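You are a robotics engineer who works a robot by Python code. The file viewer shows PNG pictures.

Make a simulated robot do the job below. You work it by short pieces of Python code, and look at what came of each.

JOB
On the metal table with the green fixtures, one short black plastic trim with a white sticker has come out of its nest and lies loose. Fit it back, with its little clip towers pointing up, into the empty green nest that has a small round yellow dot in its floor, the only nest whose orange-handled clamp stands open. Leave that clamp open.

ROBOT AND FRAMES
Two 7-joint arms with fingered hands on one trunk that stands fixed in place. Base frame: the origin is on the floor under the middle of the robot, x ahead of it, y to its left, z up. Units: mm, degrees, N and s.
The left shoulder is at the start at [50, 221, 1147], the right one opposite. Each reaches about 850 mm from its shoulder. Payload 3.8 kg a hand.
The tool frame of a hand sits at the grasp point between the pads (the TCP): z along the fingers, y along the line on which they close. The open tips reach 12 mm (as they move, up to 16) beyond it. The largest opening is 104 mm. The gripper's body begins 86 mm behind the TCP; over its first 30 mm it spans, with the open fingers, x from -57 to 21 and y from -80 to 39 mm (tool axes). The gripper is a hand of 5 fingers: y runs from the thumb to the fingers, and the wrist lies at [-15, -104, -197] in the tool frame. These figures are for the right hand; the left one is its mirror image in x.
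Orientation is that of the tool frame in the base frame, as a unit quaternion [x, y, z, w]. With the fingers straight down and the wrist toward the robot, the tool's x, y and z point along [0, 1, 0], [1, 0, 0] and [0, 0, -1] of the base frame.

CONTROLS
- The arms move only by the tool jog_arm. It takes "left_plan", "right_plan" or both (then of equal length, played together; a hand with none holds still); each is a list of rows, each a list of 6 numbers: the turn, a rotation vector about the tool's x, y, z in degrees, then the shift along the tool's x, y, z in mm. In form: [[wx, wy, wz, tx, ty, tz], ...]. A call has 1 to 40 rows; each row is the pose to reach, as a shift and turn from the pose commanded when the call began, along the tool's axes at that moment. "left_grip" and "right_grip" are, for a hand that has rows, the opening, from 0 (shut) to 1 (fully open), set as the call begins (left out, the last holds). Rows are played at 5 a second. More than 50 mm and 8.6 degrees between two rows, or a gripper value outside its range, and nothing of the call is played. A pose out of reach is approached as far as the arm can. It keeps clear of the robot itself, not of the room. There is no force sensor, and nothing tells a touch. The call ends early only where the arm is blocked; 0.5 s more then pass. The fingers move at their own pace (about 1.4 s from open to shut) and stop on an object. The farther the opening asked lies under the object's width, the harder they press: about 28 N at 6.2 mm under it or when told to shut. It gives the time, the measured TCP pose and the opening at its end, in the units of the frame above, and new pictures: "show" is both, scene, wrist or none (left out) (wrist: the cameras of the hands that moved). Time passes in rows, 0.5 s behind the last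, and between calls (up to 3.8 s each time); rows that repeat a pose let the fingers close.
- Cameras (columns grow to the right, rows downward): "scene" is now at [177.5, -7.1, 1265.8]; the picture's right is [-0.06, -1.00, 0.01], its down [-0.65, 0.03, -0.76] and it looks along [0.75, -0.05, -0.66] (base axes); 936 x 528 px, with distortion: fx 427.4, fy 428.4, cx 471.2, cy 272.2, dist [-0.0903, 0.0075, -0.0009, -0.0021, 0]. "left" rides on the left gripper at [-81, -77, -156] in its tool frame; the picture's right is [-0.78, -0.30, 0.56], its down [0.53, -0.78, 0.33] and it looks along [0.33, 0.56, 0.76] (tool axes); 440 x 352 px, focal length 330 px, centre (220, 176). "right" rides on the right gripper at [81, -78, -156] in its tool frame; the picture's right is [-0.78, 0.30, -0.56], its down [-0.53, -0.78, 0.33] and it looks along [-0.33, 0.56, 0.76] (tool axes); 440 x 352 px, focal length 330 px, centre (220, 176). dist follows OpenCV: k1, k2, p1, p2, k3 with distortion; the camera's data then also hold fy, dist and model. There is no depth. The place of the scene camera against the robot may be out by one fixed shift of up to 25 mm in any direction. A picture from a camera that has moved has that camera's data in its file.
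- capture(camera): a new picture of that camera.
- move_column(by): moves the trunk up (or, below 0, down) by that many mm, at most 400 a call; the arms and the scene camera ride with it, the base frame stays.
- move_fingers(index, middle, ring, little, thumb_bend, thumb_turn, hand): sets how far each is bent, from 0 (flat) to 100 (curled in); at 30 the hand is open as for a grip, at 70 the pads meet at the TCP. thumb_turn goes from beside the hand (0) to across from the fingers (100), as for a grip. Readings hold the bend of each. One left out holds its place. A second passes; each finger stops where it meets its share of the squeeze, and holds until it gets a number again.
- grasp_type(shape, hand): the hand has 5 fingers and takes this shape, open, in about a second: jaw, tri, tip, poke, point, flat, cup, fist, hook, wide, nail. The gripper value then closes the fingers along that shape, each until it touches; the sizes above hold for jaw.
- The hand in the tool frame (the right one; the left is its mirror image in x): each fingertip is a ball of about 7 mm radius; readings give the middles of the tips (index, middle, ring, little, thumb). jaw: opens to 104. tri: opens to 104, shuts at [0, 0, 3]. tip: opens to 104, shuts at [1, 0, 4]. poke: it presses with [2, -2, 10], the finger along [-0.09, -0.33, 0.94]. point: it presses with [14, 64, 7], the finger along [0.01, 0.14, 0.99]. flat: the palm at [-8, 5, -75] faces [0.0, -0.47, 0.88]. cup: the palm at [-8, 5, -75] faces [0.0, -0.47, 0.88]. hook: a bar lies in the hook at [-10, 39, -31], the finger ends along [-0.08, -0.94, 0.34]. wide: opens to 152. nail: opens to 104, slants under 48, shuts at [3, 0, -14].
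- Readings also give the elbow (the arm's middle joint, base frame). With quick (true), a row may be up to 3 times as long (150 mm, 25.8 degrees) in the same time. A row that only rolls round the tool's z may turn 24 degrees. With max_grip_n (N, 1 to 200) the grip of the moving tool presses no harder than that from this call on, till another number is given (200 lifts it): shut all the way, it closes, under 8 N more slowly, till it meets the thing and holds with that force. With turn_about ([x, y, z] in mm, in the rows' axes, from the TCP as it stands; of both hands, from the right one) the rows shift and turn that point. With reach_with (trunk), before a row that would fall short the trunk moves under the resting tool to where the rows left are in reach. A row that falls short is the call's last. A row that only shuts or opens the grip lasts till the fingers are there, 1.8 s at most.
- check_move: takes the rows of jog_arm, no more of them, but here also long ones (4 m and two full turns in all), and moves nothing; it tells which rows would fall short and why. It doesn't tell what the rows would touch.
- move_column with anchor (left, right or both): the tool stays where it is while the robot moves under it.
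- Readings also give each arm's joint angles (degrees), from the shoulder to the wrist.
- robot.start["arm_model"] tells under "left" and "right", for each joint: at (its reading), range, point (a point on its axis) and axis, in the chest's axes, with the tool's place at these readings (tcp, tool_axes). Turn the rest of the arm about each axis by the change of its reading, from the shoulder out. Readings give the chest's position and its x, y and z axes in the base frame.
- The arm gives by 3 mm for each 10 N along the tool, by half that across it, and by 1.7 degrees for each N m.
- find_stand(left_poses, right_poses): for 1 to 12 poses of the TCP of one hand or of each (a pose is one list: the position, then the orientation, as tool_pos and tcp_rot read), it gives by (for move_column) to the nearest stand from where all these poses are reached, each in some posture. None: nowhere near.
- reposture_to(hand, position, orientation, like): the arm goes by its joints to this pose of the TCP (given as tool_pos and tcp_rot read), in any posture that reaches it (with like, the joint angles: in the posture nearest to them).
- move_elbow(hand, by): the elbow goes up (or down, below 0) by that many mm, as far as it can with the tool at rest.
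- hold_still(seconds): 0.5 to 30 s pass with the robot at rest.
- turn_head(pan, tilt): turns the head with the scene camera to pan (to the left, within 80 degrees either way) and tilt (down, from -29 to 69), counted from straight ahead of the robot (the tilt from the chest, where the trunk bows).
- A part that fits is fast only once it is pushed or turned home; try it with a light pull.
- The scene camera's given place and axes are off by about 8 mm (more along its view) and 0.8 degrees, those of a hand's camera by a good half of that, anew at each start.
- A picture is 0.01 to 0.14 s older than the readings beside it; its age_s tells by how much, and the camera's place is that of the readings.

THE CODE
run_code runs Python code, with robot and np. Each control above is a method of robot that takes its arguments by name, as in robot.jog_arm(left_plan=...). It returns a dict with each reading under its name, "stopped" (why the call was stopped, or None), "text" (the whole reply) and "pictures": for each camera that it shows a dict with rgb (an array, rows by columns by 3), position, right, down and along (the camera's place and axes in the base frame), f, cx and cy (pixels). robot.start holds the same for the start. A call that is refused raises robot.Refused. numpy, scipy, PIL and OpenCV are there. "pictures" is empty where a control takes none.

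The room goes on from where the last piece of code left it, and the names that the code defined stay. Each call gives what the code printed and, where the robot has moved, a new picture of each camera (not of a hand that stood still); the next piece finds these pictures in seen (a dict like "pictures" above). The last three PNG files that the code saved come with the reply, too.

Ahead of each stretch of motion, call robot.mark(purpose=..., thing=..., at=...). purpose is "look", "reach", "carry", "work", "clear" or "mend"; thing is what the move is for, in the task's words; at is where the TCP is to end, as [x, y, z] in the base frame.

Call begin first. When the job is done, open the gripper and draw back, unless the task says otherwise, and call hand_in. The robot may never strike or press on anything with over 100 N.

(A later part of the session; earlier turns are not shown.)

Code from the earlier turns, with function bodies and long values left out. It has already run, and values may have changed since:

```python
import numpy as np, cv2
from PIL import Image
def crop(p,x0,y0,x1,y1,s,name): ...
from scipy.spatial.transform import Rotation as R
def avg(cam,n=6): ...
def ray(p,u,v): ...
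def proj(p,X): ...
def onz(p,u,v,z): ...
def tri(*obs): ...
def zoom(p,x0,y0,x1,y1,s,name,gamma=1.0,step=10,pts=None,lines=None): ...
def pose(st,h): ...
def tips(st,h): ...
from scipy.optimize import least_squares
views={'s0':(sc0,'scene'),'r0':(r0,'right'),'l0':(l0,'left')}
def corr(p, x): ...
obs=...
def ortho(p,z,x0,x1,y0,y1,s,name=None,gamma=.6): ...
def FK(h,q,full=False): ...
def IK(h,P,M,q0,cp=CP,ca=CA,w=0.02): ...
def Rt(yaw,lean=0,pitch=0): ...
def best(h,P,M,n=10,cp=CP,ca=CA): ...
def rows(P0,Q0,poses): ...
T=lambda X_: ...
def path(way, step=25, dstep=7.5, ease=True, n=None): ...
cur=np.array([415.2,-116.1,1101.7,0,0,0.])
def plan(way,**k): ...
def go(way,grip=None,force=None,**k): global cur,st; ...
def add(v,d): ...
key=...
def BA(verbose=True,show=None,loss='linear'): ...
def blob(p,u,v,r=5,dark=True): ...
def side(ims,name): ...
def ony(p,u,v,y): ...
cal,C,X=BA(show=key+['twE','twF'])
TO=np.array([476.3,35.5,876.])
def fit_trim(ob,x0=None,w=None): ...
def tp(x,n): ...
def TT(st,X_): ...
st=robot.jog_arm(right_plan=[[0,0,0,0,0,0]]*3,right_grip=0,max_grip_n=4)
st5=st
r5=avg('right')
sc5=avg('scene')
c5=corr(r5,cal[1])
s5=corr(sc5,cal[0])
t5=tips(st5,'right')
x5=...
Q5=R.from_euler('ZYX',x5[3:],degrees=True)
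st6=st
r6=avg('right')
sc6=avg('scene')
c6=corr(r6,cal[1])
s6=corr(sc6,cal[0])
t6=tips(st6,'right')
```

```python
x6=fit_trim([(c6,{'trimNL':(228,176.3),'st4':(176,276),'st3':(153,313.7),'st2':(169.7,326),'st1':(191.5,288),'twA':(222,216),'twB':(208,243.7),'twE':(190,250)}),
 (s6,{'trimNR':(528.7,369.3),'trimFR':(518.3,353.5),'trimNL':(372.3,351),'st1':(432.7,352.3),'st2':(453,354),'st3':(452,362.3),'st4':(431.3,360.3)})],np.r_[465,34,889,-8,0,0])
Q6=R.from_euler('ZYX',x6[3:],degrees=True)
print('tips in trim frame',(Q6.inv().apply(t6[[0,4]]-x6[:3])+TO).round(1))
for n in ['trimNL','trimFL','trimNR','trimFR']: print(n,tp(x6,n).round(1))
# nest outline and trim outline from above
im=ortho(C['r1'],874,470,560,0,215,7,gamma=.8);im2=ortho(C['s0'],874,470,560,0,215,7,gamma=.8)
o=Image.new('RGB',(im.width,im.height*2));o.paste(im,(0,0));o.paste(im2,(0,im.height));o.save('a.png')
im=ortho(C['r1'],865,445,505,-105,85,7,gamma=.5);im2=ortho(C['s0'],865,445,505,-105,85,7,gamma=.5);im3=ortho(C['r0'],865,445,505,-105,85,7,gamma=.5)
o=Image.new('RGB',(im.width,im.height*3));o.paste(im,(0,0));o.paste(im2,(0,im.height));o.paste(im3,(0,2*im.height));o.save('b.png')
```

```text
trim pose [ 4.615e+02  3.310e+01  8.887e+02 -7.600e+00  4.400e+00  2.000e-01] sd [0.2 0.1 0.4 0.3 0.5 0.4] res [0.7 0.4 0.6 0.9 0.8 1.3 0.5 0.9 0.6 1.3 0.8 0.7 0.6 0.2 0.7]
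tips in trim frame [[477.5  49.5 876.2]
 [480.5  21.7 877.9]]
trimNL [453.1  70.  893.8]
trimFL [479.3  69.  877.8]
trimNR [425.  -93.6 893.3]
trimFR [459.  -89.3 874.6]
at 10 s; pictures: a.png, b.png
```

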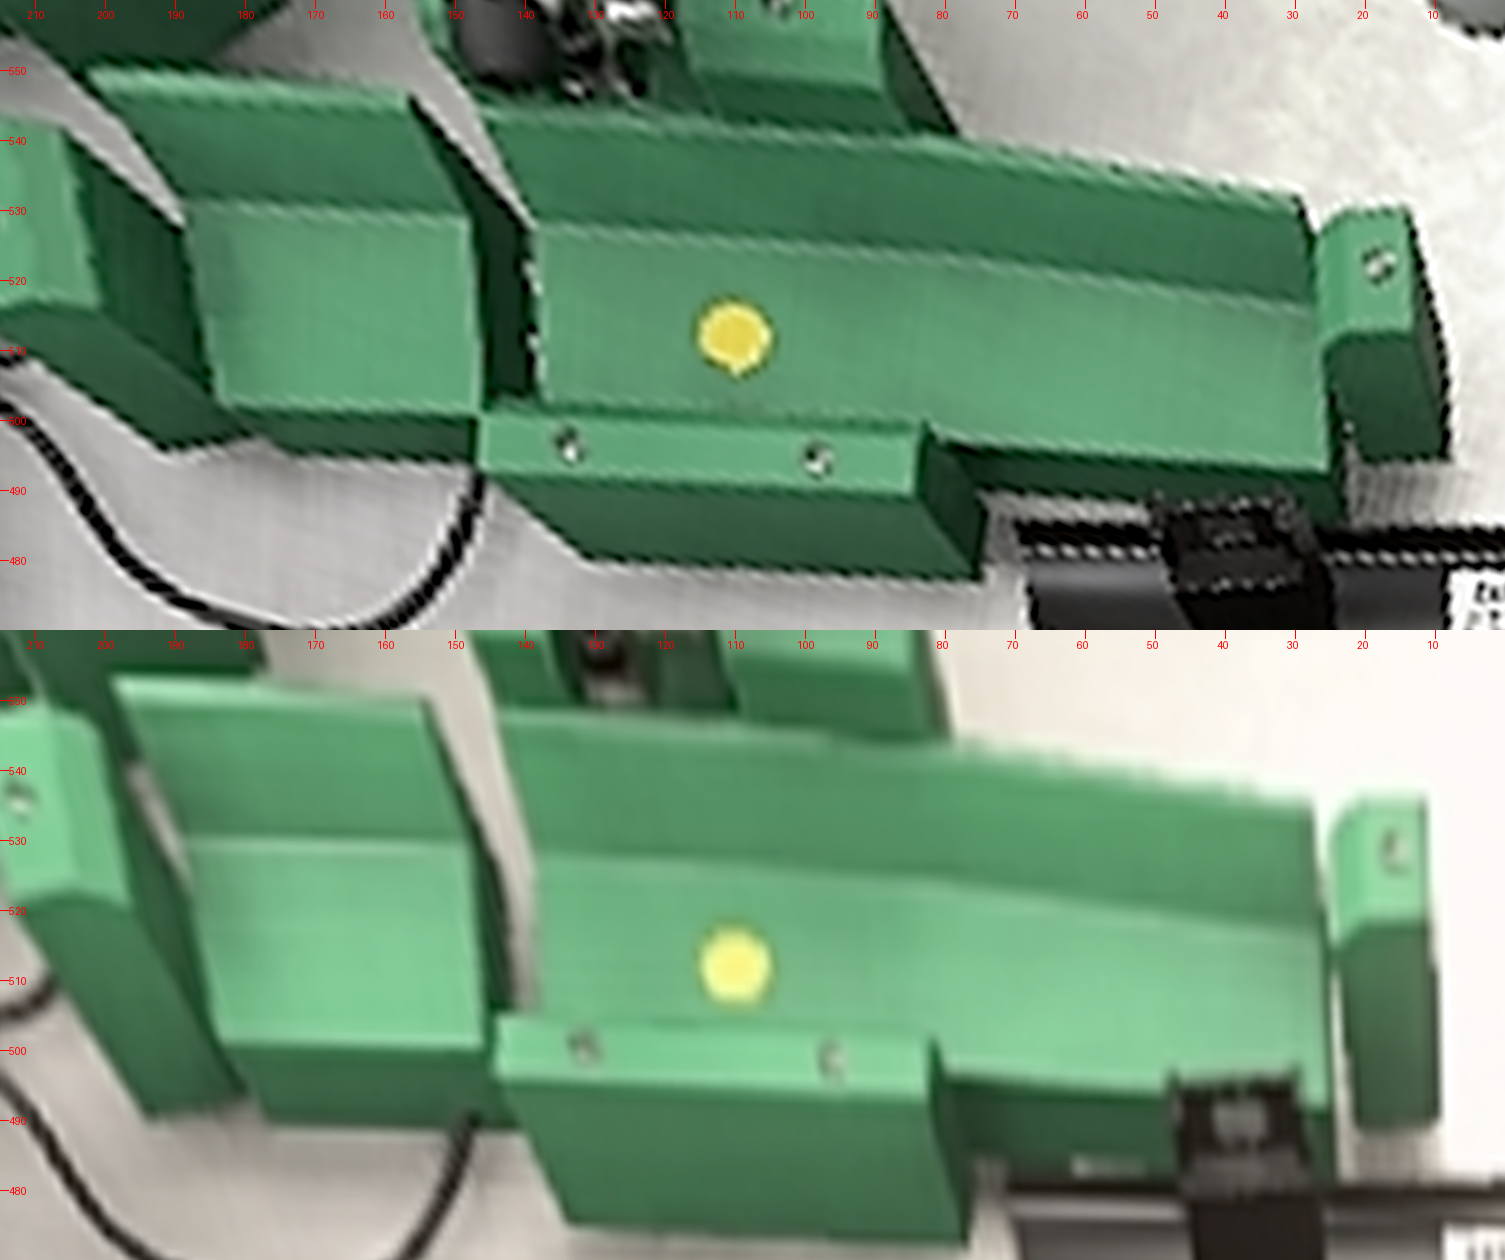

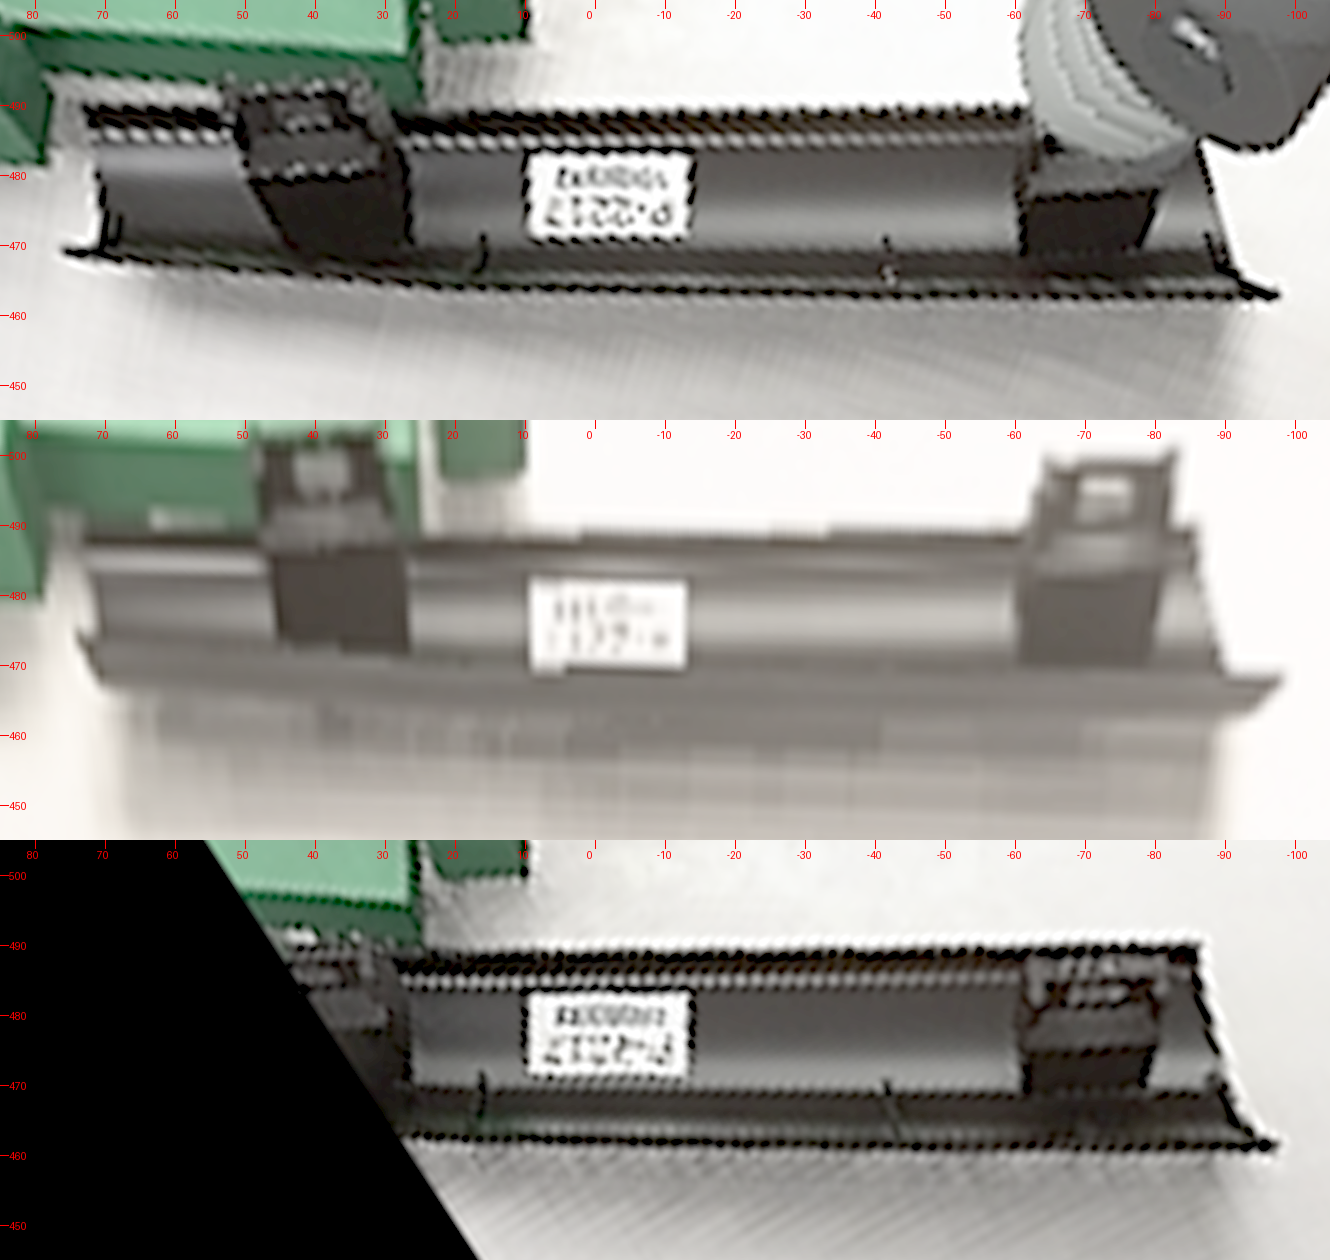

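```python
print('neighbour block screw',tri((C['s0'],270.5,366),(C['l0'],422,250),(C['r2'],217,83)))
print('corner',tri((C['r2'],193.3,102),(C['s0'],267,391.5)),tri((C['r2'],206,110.5),(C['s0'],281.5,389)))
for ln in [-4,-8,-12]:
    seq=[(450,38,925,80,5,0),(440,45,942,40,3,0),(440,50,942,-10,0,0),(450,56,936,-55,-3,0),(468,60,926,-83.4,ln,0),(511,61,916,-85,ln,0),(511,62,893,-85,1.6,0),(505,55,950,-85,1.6,0)]
    t=robot.check_move(right_plan=rows(cur[:3],Rt(*cur[3:]),[(w[:3],Rt(*w[3:])) for w in seq]))['text']
    print(ln,t.split('\n')[0])
way=[(450,38,925,80,5,0),(440,45,942,40,3,0),(440,50,942,-10,0,0),(450,56,936,-55,-3,0),(468,60,926,-83.4,-5,0)]
W,rw=plan(way,step=18,dstep=7)
print(len(rw),robot.check_move(right_plan=rw)['text'])
```

```text
neighbour block screw (array([439.6, 177.6, 890.2]), [1.1, 0.5, 1.0])
corner (array([435.7, 191.3, 844.5]), [2.7, 2.7]) (array([446.2, 182.5, 844. ]), [4.8, 4.8])
-4 every row is in reach
-8 every row is in reach
-12 right hand would fall short: row 6 (row 6: joint 2, 6 at its end (1 is at the shoulder); short by 5.0 mm and 0.0 degrees; another posture of the arm reaches the last pose; with reach_with the robot looks for a place from which the rows are in reach)
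27 every row is in reach
right fingertips at the last pose, as now bent (base frame): [[469.0, 47.0, 921.0], [463.0, 62.0, 982.0], [448.0, 62.0, 990.0], [437.0, 63.0, 997.0], [467.0, 76.0, 922.0]]
at 10 s; pictures: scene
```

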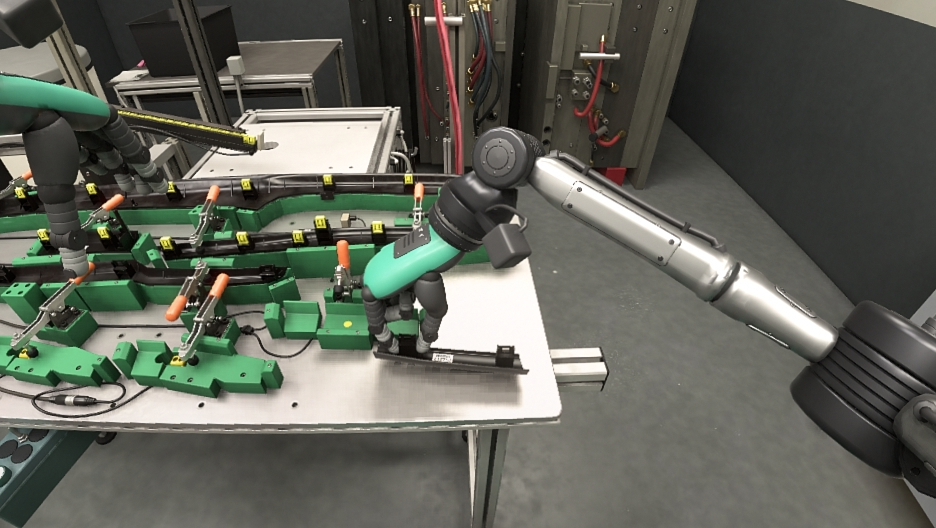

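```python
robot.mark(purpose='carry',thing='black trim, half turn to the front of the nest with the yellow dot',at=[468,60,926])
go(way,step=18,dstep=7)
st7=st;r7=avg('right');sc7=avg('scene');l7=avg('left')
Image.fromarray(l7['rgb']).resize((880,704),Image.BICUBIC).save('a.png')
```

```text
stopped None rows 27 t 15.9 pos [467.1  60.8 924.5] err [-0.9  0.8 -1.5] [-0.15 -0.3   0.18]
{'right_opening': 12.9, 'right_fingertips': [[-0.5, 12.0, 3.8], [-9.1, -2.3, -56.6], [-25.6, -4.9, -62.5], [-36.9, -7.6, -68.2], [0.2, -16.2, 2.9]], 'right_joint angles': [104.5, -11.3, -103.2, 62.7, 90.3, -115.6, 152.1], 'right_elbow': [327.4, -138.2, 1174.1], 'chest position': [9.6, 0.5, 1152.6], 'left_tool_pos': [458.7, 264.3, 1062.3]}
at 16 s; pictures: scene, right, a.png
```

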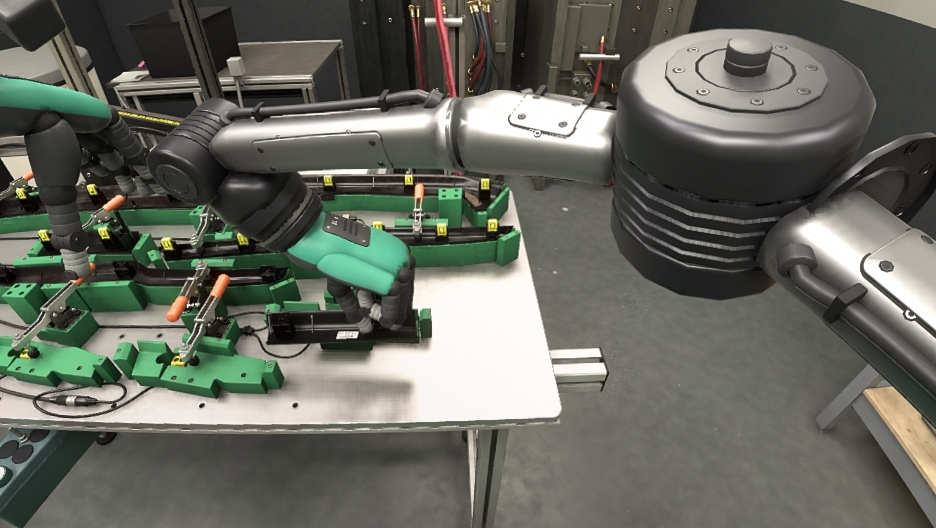

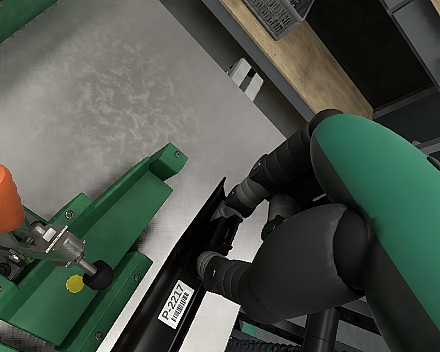

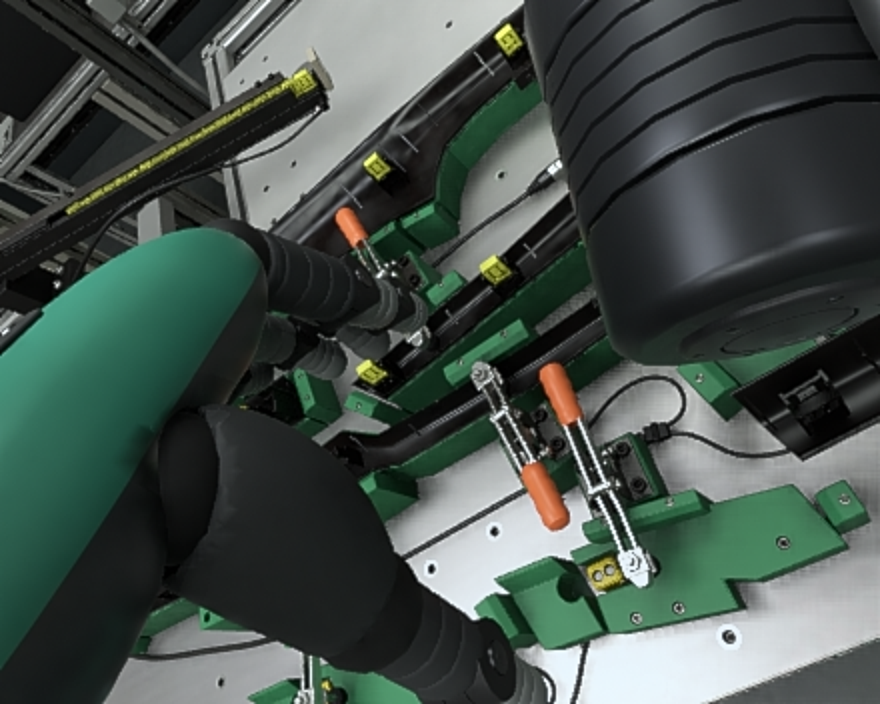

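```python
c7=corr(r7,cal[1]);s7=corr(sc7,cal[0]);k7=corr(l7,cal[2])
nm=['scrR','blkRbot','blkRtop','blkRfar','floorNR','wallR','mCR','dot','fs1','fs2','fbTR','fbBR','scrB2','bb2a','bb2b','rubber','handle','boltR']
for n in nm: print(n,proj(c7,X[n]).round(1))
zoom(r7,100,130,260,270,8,'a.png',0.55,step=5,pts=proj(c7,[X[n] for n in nm]))
zoom(r7,0,190,210,352,7,'b.png',0.6,step=5,pts=proj(c7,[X[n] for n in nm]))
zoom(sc7,255,290,440,360,8,'c.png',0.5,step=5,pts=proj(s7,[X[n] for n in ['scrR','blkRbot','scrL','blkLtop','fbBL','fbBR']]))
```

```text
scrR [[178.  149.4]]
blkRbot [[161.7 168. ]]
blkRtop [[185.8 154. ]]
blkRfar [[172.2 137.9]]
floorNR [[171.4 185.6]]
wallR [[148.4 151.8]]
mCR [[150.2 164.6]]
dot [[ 75.9 277.8]]
fs1 [[ 96.5 330.1]]
fs2 [[138.9 271.6]]
fbTR [[155.8 256.8]]
fbBR [[131.8 261.3]]
scrB2 [[ 75.4 208.1]]
bb2a [[ 94.9 203. ]]
bb2b [[ 83.8 186.9]]
rubber [[ 96.5 268.7]]
handle [[-17.9 165.2]]
boltR [[ -4.  197.8]]
at 16 s; pictures: a.png, b.png, c.png
```

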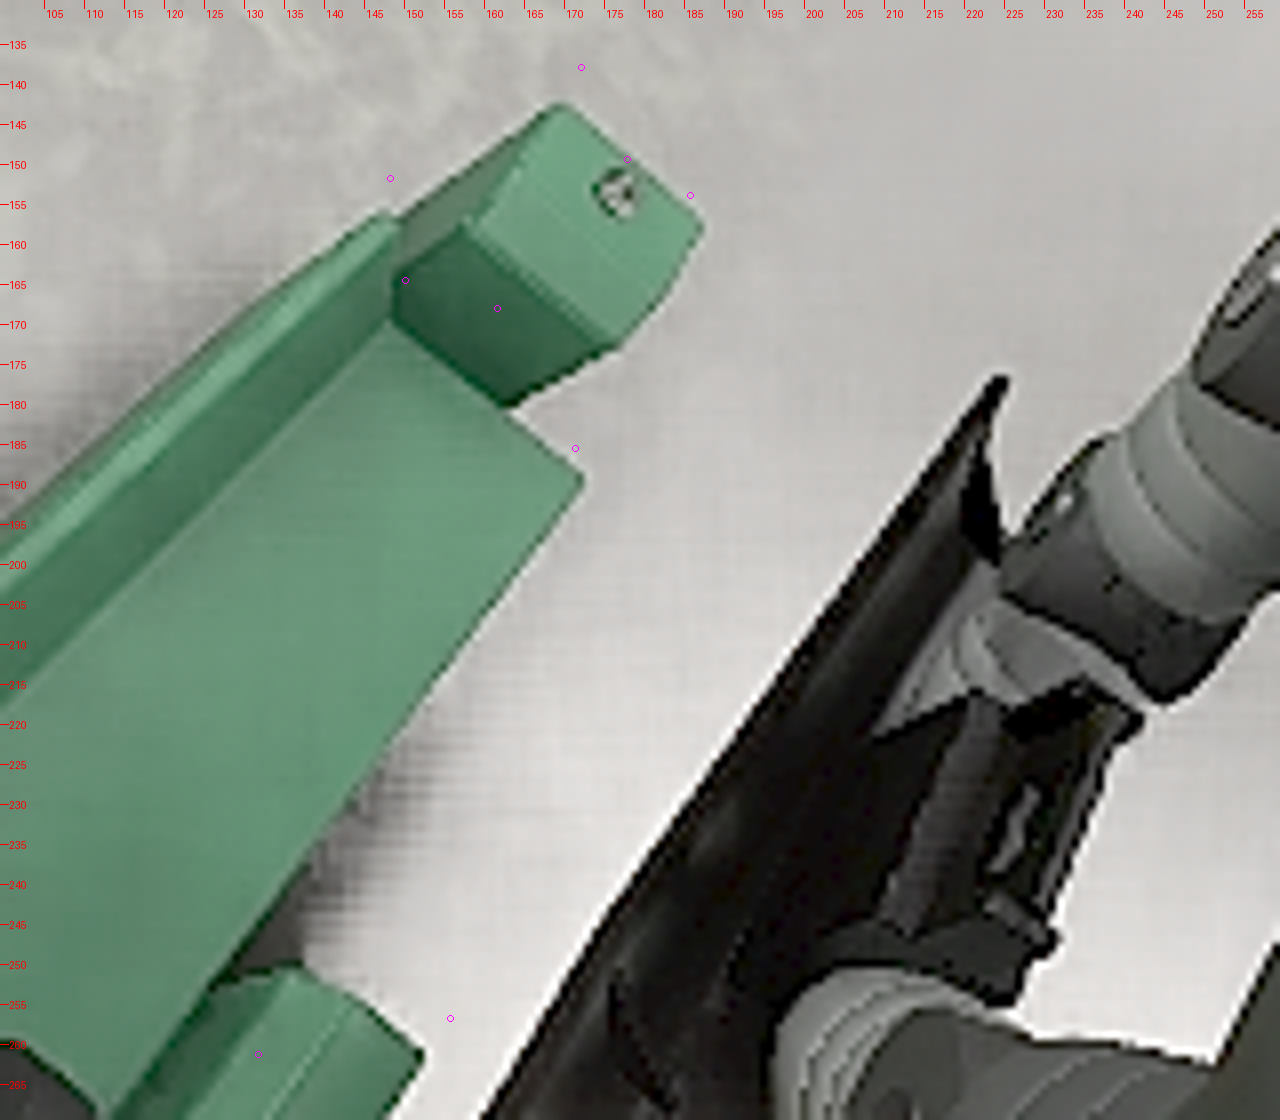

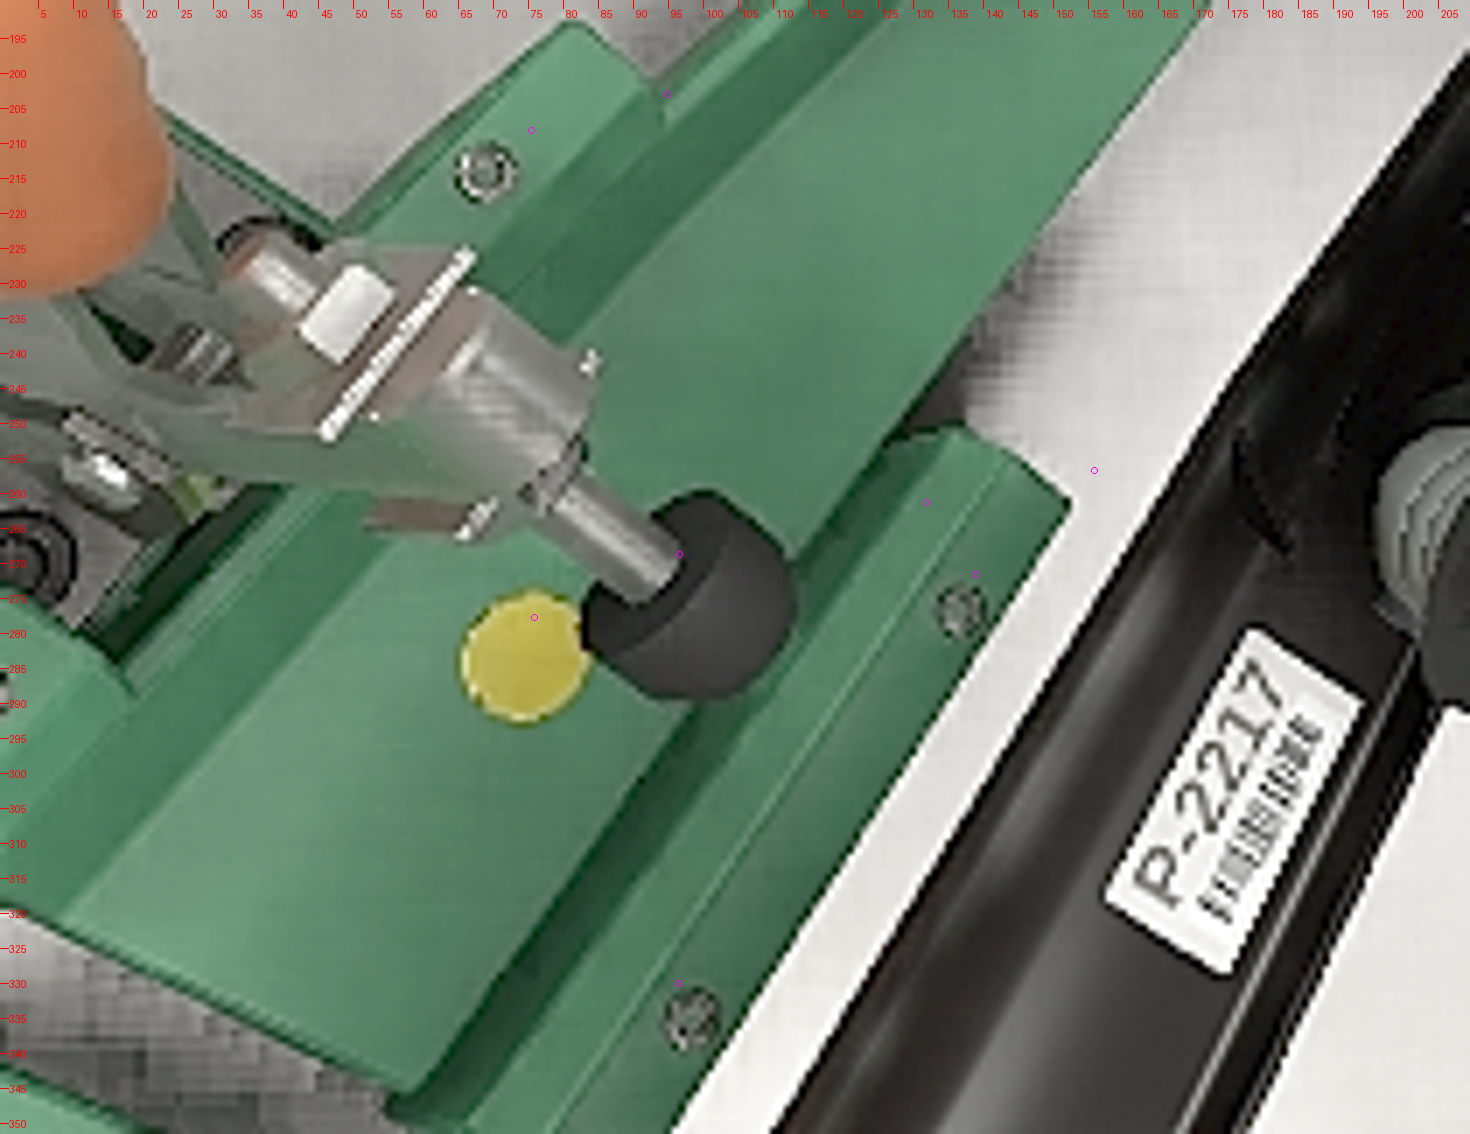

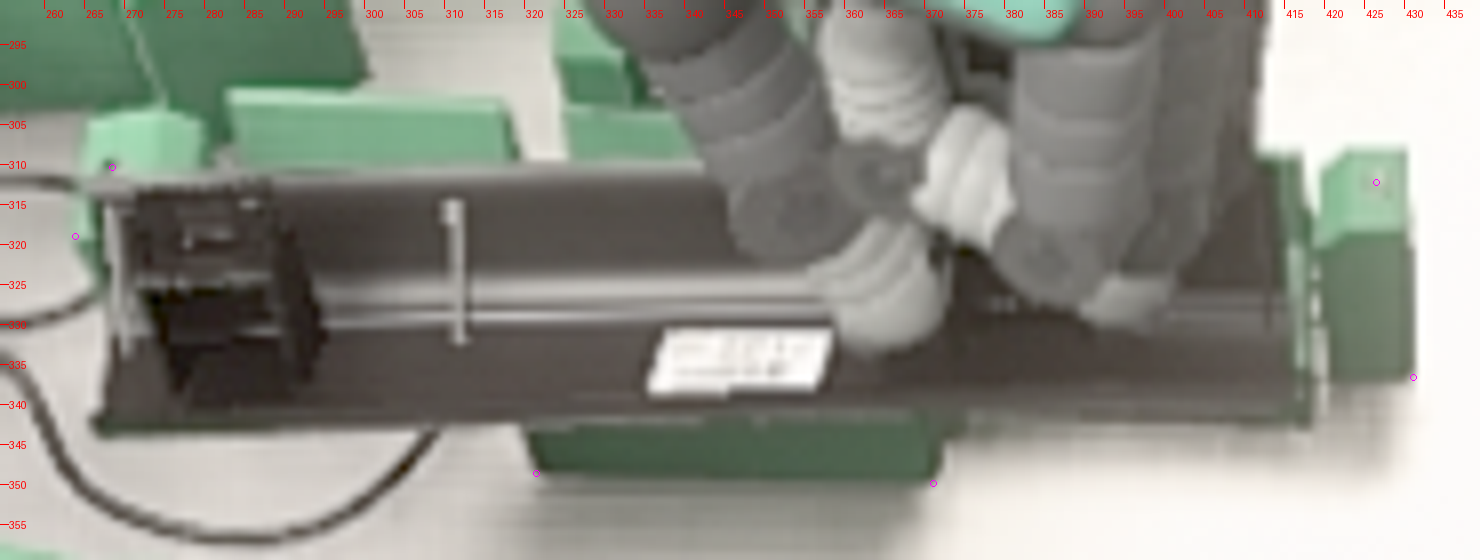

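```python
zoom(l7,330,150,440,260,10,'a.png',0.45,step=5,pts=proj(k7,[X[n] for n in ['scrL','blkLtop','blkLbot']]))
```

```text
at 16 s; pictures: a.png
```

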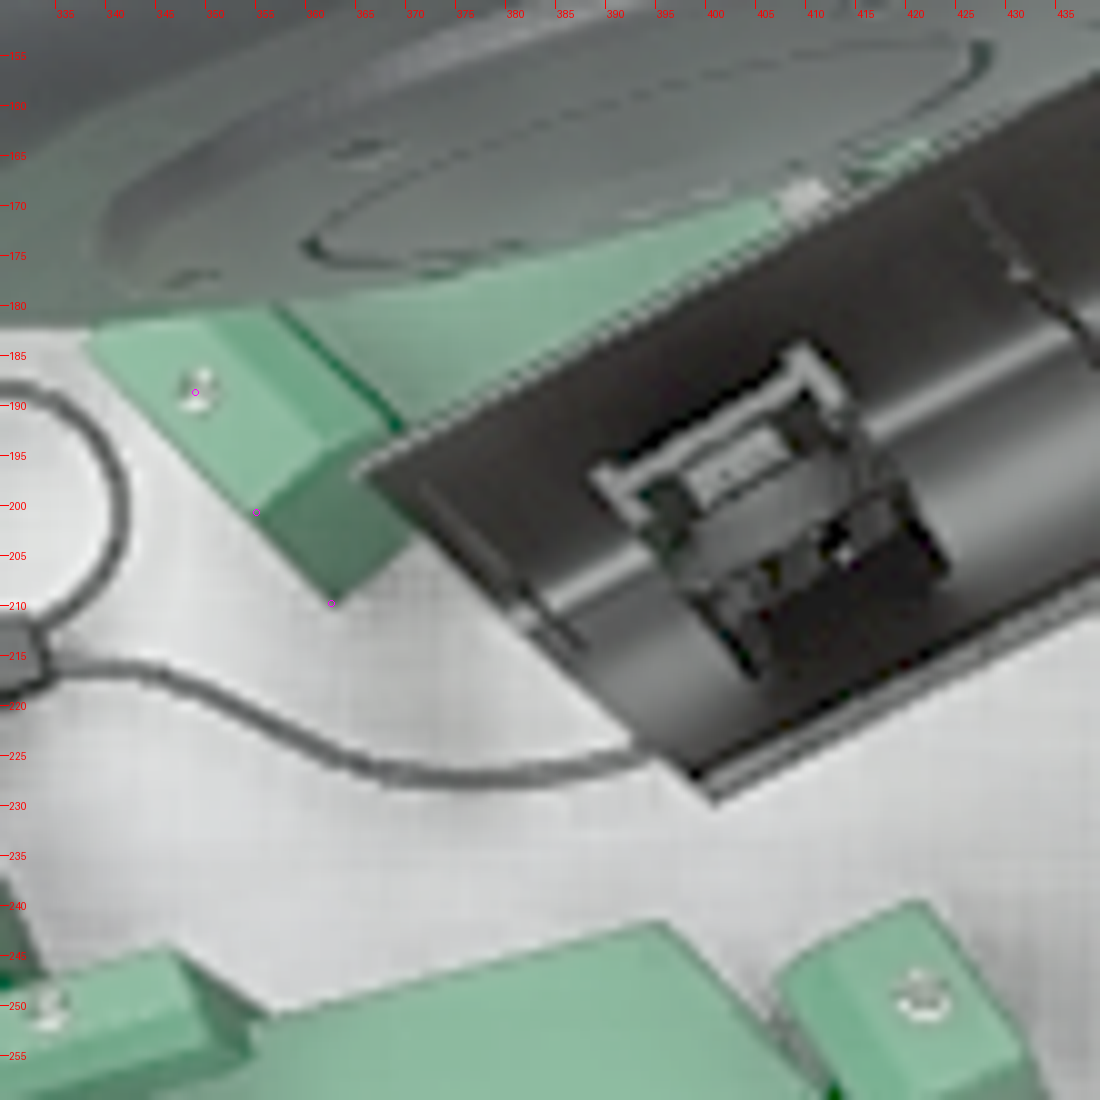

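```python
views['r7']=(r7,'right');views['s7']=(sc7,'scene');views['l7']=(l7,'left')
add('r7',{'scrR':(176.3,153.5),'blkRtop':(187.5,157.7),'blkRfar':(169.6,142.2),'floorNR':(172.6,189.4),'wallR':(147.3,155.7),'mCR':(148.3,169.6),'dot':(74.3,283.3),'fs1':(98.2,334.9),'fs2':(136.7,276.9),'fbTR':(152.6,261.6),
 'scrB2':(68.9,214.1),'bb2a':(94.7,208),'bb2b':(81.7,192.3),'rubber':(98,274.7),'mCL':(8.3,321.8),'blkRin1':(177.3,172.7),'blkRin2':(157.3,157.3),'mNL':(58.5,345.5)})
add('s0',{'blkRin1':(419.3,321),'blkRin2':(419,311)});add('r1',{'blkRin1':(181,191.3),'mNL':(141.3,100.5)});add('r0',{'blkRin1':(29,142)})
add('s7',{'scrR':(426.4,312.3),'blkRbot':(431,336.8),'blkRtop':(430.3,318.6),'fbBL':(321.3,348.5),'fbBR':(371,349.5),'scrL':(268.3,310.3),'pTL':(282.7,300.7),'pTR':(317,301.7),'th1':blob(sc7,294.5,405.3),'th2':blob(sc7,201.5,405.5)})
add('l7',{'scrL':(349.3,188.5),'blkLtop':(355,200.7),'blkLbot':(362.8,210),'blkLin1':(368,191.5)})
add('r7',{'h_st4':(178.3,279),'h_st3':(157,318.3),'h_st2':(174.7,329),'h_st1':(194.6,290)})
add('s7',{'h_st4':(358.7,330.2),'h_st3':(337.3,330.4),'h_st2':(335.3,338.7),'h_st1':(356.8,338.2),'h_FR':(265.8,343.7),'h_NR':(265,311.5)})
add('l7',{'h_FR':(401,230.2),'h_NR':(364.5,196.3)})
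t7=tips(st7,'right')
cal,C,X=BA(show=key+[n for n in obs if n.startswith('h_')]+['blkRin1','blkRin2','blkLin1','blkLin2','mNL','mCL','mCR','wallR','pTL','pCL','fbTR','fbTL','bb2a'])
```

```text
[[-0.11, 0.1, -0.96, 5.29, 15.96, -4.69], [-0.21, -0.04, 0.56, -1.98, 0.42, 3.89], [-0.07, -0.37, -0.12, -1.43, -0.04, 1.09]] 101.13546344667806
scrR [509.6  15.4 893.6] [0.4 0.3 0.7] [0.3, 0.1, 0.2, 0.1, 0.1]
blkRbot [502.1  11.2 859.1] [0.5 0.3 0.9] [0.1, 0.1, 0.1, 0.2]
floorNR [492.4  26.1 873.2] [0.3 0.3 0.7] [0.2, 0.4, 0.3, 0.4, 0.1]
wallR [522.8  27.2 886.4] [0.4 0.3 0.7] [0.2, 0.4, 0.5, 0.2]
trimNR [456.6 -94.4 879.1] [0.9 0.5 1.7] [0.1, 0.2, 0.2]
trimFR [491.1 -85.5 862.8] [1.2 0.5 2. ] [0.1, 0.1]
st1 [483.1  10.3 863.3] [0.6 0.4 1.4] [0.3, 0.6, 0.1, 0.3]
st2 [483.4 -12.2 862.8] [0.6 0.3 1.4] [0.2, 0.2, 0.5, 0.3, 0.4]
st3 [472.3 -12.  861.9] [0.5 0.3 1.4] [0.2, 0.3, 0.3, 0.1, 0.2]
st4 [472.4  10.3 861.8] [0.5 0.3 1.2] [0.4, 0.4, 0.5, 0.4, 0.1]
scrL [515.3 200.9 895.3] [0.6 0.6 0.8] [0.1, 0.1, 0.2, 0.2, 0.1, 0.2]
hole [606.4 150.9 859.1] [0.9 0.6 0.9] [0.1, 0.1]
pNL [501.4 184.3 874.3] [0.6 0.6 0.9] [0.5, 0.2, 0.2, 0.2]
pCL [531.6 190.4 872.7] [0.8 0.6 1.1] [0.3, 0.1, 0.2]
pTL [539.7 192.9 887. ] [0.8 0.6 1. ] [0.2, 0.4, 0.2, 0.1]
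blkLbot [502.4 203.  859.4] [0.6 0.6 0.8] [0.2, 0.2, 0.7, 0.4, 0.2]
fbTL [486.  140.2 885.7] [0.5 0.5 0.8] [0.3, 0.1, 0.1, 0.1]
dot [511.5 111.  874. ] [0.4 0.4 0.8] [0.1, 0.2, 0.0]
fbTR [483.   80.7 885.2] [0.4 0.3 0.7] [0.4, 0.4, 0.1]
trimNL [462.2  71.6 880.1] [0.4 0.5 0.9] [0.1, 0.4, 0.4, 0.4]
trimFL [489.4  74.1 866. ] [0.7 0.6 1.3] [0.1, 0.1, 0.1]
twA [469.2  44.8 886.1] [0.4 0.4 1. ] [0.1, 0.4, 0.5, 0.5]
twB [471.2  27.  884. ] [0.5 0.4 1.1] [0.2, 0.4, 0.1, 0.2]
twC [474.1  44.2 899.5] [1.2 0.5 1.8] [0.0, 0.0]
twD [478.5  27.5 894.7] [1.3 0.5 1.9] [0.7, 0.8]
rubber [516.4 113.1 925.8] [0.4 0.3 0.6] [0.4, 0.4, 0.2, 0.1]
blkLin1 [504.8 187.9 891.3] [0.6 0.5 0.8] [0.4, 0.1, 0.2, 0.2, 0.2]
blkLin2 [528.2 192.6 891.8] [0.7 0.6 1. ] [0.2, 0.2, 0.3]
mCL [526.8 139.7 874.5] [0.5 0.4 0.8] [0.8, 0.4, 0.5, 0.3]
mCR [515.1  27.4 875.2] [0.4 0.4 0.8] [0.2, 0.5, 0.4]
bb2a [530.2  80.  896.9] [0.4 0.4 0.7] [0.5, 0.5, 0.1]
blkRin1 [500.5  23.6 889. ] [0.3 0.3 0.7] [0.3, 0.3, 0.4, 0.3]
blkRin2 [517.3  24.2 888.2] [0.4 0.4 0.8] [0.2, 0.3]
mNL [500.8 138.3 875.6] [0.4 0.4 0.9] [0.5, 1.1]
h_st4 [472.9  87.5 905.9] [0.4 0.4 0.7] [0.3, 0.5]
h_st3 [473.6 110.1 905.7] [0.4 0.4 0.7] [0.0, 0.1]
h_st2 [461.9 109.9 905.9] [0.4 0.4 0.7] [0.2, 0.3]
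h_st1 [461.2  87.4 906.6] [0.4 0.4 0.7] [0.1, 0.3]
h_FR [456.  183.  905.9] [0.7 0.6 1.1] [0.1, 0.1]
h_NR [493.3 192.1 916. ] [0.8 0.6 1.2] [0.1, 0.1]
[[0.5, 0.2], [-1.8, -0.8], [0.9, 0.2], [-0.5, -1.8], [1.3, 0.5], [1.1, -0.2], [0.3, -0.6], [0.5, 0.8], [0.2, 0.2], [-0.9, -0.1], [-0.4, -3.7], [-0.4, 0.3], [0.1, -0.1], [-0.1, -0.0], [0.9, -1.3], [-0.1, 0.1], [-1.1, 3.2], [1.9, 4.9], [2.2, 0.1], [1.7, -0.7]]
at 16 s; pictures: none, as the robot has not moved
```

```python
TM={n:X[n].copy() for n in ['trimNL','trimFL','trimNR','trimFR','twA','twB','twC','twD','twE','twF','st1','st2','st3','st4','twRA','twRB']}
TO=np.array([476.0,36.1,876.])
def ob7(): return [(C['r7'],{'trimNL':(225,176.3),'st4':(178.3,279),'st3':(157,318.3),'st2':(174.7,329),'st1':(194.6,290),'twA':(221.5,215.8),'twB':(209.3,244.3)}),
 (C['s7'],{'st4':(358.7,330.2),'st3':(337.3,330.4),'st2':(335.3,338.7),'st1':(356.8,338.2),'trimFR':(265.8,343.7),'trimNR':(265,311.5),'trimFL':(416,342)}),
 (C['l7'],{'trimFR':(401,230.2),'trimNR':(364.5,196.3)})]
x7=fit_trim(ob7(),np.r_[467,61,921,176,-6,0])
Q7=R.from_euler('ZYX',x7[3:],degrees=True)
print('tips in trim frame',(Q7.inv().apply(t7[[0,4]]-x7[:3])+TO).round(1))
for n in ['trimNL','trimFL','trimNR','trimFR']: print(n,tp(x7,n).round(1))
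print('seat')
xs=np.array([510.5,62.3,891,176.2,0,0])
for n in ['trimNL','trimFL','trimNR','trimFR']: print(n,tp(xs,n).round(1))
for n in ['floorNR','mNL','pNR','pNL','mCR','mCL','pCR','pCL','wallR','mTL','pTR','pTL','blkRin1','blkRin2','blkLin1','blkLin2','blkRfar','blkRtop','blkLtop']: print(n,X[n].round(1))
# front block inner face, from r7 at floor height
for uv in [(126,252.5),(113,268.5),(59,345)]: print('fb inner foot',onz(C['r7'],*uv,874).round(1))
for uv in [(137,250.3),(67,351)]: print('fb chamfer low',onz(C['r7'],*uv,881).round(1),onz(C['r7'],*uv,883).round(1))
# rubber
for uv in [(100,259.5),(113.3,275),(99,289.7),(82.5,280),(93,272.5),(80,259)]: print('rub',onz(C['r7'],*uv,926).round(1))
ortho(C['r7'],874,470,550,5,150,9,'a.png',gamma=.6)
```

```text
trim pose [ 4.696e+02  6.150e+01  9.189e+02  1.787e+02 -6.000e+00  5.000e-01] sd [0.1 0.1 0.2 0.2 0.6 0.3] res [1.4 0.3 0.7 0.2 1.  0.3 0.7 1.7 1.7 0.4 0.4 0.6 1.1 2.4 0.4 0.7]
tips in trim frame [[477.8  48.9 877.6]
 [481.   20.9 878.2]]
trimNL [483.   25.8 921.8]
trimFL [454.4  23.7 910.7]
trimNR [492.1 191.6 918.8]
trimFR [455.9 183.4 906.3]
seat
trimNL [521.9  26.  895.1]
trimFL [494.6  25.2 881. ]
trimNR [538.5 191.3 894.1]
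trimFR [503.5 184.7 877.8]
floorNR [492.4  26.1 873.2]
mNL [500.8 138.3 875.6]
pNR [500.1 147.3 874.2]
pNL [501.4 184.3 874.3]
mCR [515.1  27.4 875.2]
mCL [526.8 139.7 874.5]
pCR [527.8 149.1 874.6]
pCL [531.6 190.4 872.7]
wallR [522.8  27.2 886.4]
mTL [536.2 140.7 885.8]
pTR [536.7 149.6 887. ]
pTL [539.7 192.9 887. ]
blkRin1 [500.5  23.6 889. ]
blkRin2 [517.3  24.2 888.2]
blkLin1 [504.8 187.9 891.3]
blkLin2 [528.2 192.6 891.8]
blkRfar [517.4  11.2 892.5]
blkRtop [501.2  11.  892.4]
blkLtop [501.7 202.3 895.1]
fb inner foot [496.6  81.7 874. ]
fb inner foot [498.   93.5 874. ]
fb inner foot [500.1 138.1 874. ]
fb chamfer low [493.6  79.2 881. ] [494.2  79.9 883. ]
fb chamfer low [497. 139. 881.] [497.6 139.1 883. ]
rub [519.4 107.8 926. ]
rub [510.9 109.9 926. ]
rub [512.7 117.7 926. ]
rub [520.5 118.  926. ]
rub [518.7 113.5 926. ]
rub [526.2 111.9 926. ]
at 16 s; pictures: a.png
```

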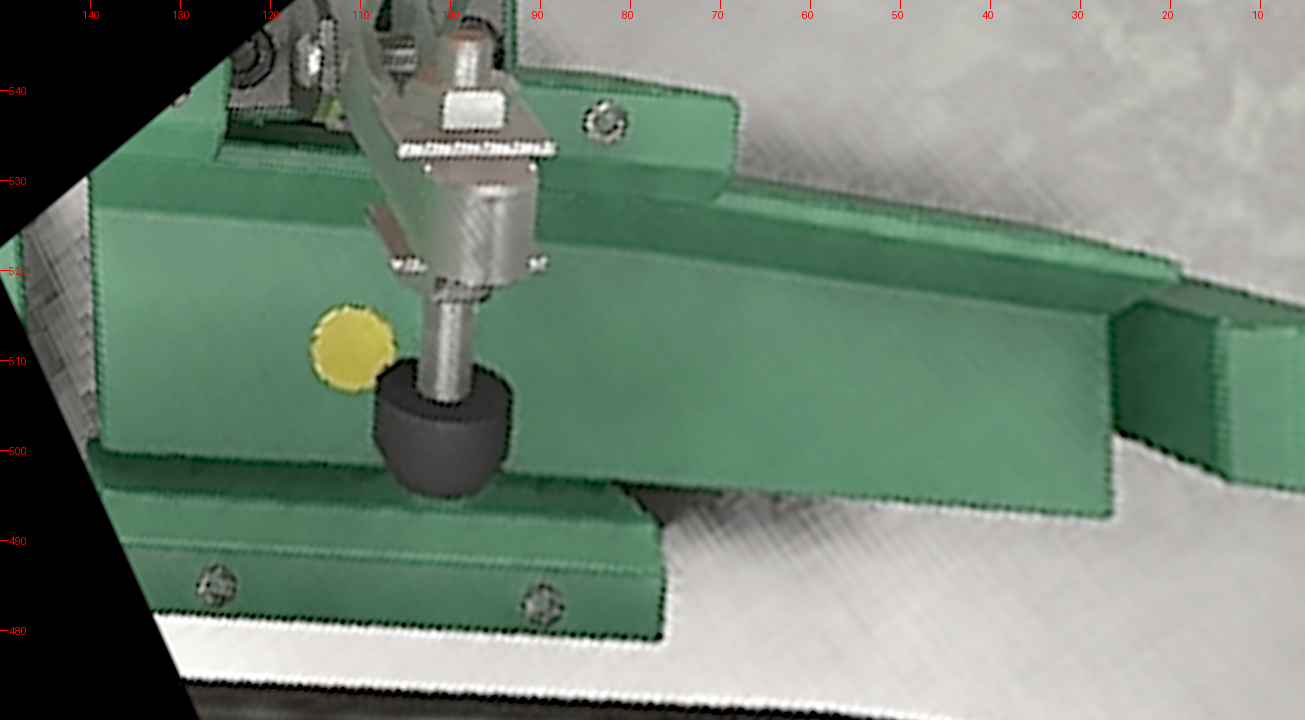

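```python
def hand_for(xt,xm,cm):
    # hand command that brings the trim from measured pose xm (at command cm) to xt
    Qm=R.from_euler('ZYX',xm[3:],degrees=True);Qt=R.from_euler('ZYX',xt[3:],degrees=True);D=Qt*Qm.inv()
    P=np.array(xt[:3])+D.apply(cm[:3]-xm[:3]);Q=D*Rt(*cm[3:])
    s=least_squares(lambda a:(Rt(*a)*Q.inv()).as_rotvec(),cm[3:])
    return np.r_[P,s.x]
cm7=cur.copy()
way=[hand_for(np.array(x,float),x7,cm7) for x in [(481,62.2,913.6,177,-6.5,0),(494,62.3,913,176.3,-6.5,0),(506,62.5,912.5,176.3,-5,0)]]
print(np.round(way,1))
W,rw=plan(way,step=7)
t=robot.check_move(right_plan=rw)['text'];print(t)
if t.startswith('every'):
    robot.mark(purpose='carry',thing='black trim, under the open clamp to above its nest',at=[round(float(v)) for v in way[-1][:3]])
    go(way,step=7)
    st8=st;r8=avg('right');sc8=avg('scene');l8=avg('left')
    c8=corr(r8,cal[1]);s8=corr(sc8,cal[0]);k8=corr(l8,cal[2])
    zoom(r8,70,150,270,352,6,'a.png',0.5,step=5,pts=proj(c8,[X[n] for n in ['scrR','blkRfar','wallR','mCR','scrB2','bb2b','rubber']]))
    zoom(sc8,255,270,440,360,8,'b.png',0.5,step=5)
    zoom(l8,330,130,440,230,10,'c.png',0.5,step=5)
```

```text
[[ 4.794e+02  6.070e+01  9.207e+02 -8.510e+01 -5.500e+00  6.000e-01]
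 [ 4.924e+02  6.080e+01  9.201e+02 -8.580e+01 -5.500e+00  6.000e-01]
 [ 5.042e+02  6.100e+01  9.195e+02 -8.580e+01 -4.000e+00  4.000e-01]]
every row is in reach
right fingertips at the last pose, as now bent (base frame): [[504.0, 48.0, 915.0], [498.0, 63.0, 975.0], [483.0, 64.0, 982.0], [471.0, 65.0, 989.0], [503.0, 77.0, 916.0]]
stopped None rows 7 t 17.8 pos [503.1  59.7 918.3] err [-1.1 -1.3 -1.2] [-0.33 -0.1  -0.05]
{'right_opening': 12.9, 'right_fingertips': [[-0.5, 12.0, 3.8], [-9.1, -2.3, -56.6], [-25.6, -4.9, -62.5], [-36.9, -7.6, -68.2], [0.2, -16.2, 2.9]], 'right_joint angles': [102.6, -15.8, -104.7, 49.1, 87.2, -114.2, 145.5], 'right_elbow': [325.7, -113.3, 1161.7], 'chest position': [11.3, -0.4, 1152.6], 'left_tool_pos': [459.3, 264.3, 1062.5]}
at 18 s; pictures: scene, right, a.png, b.png, c.png
```

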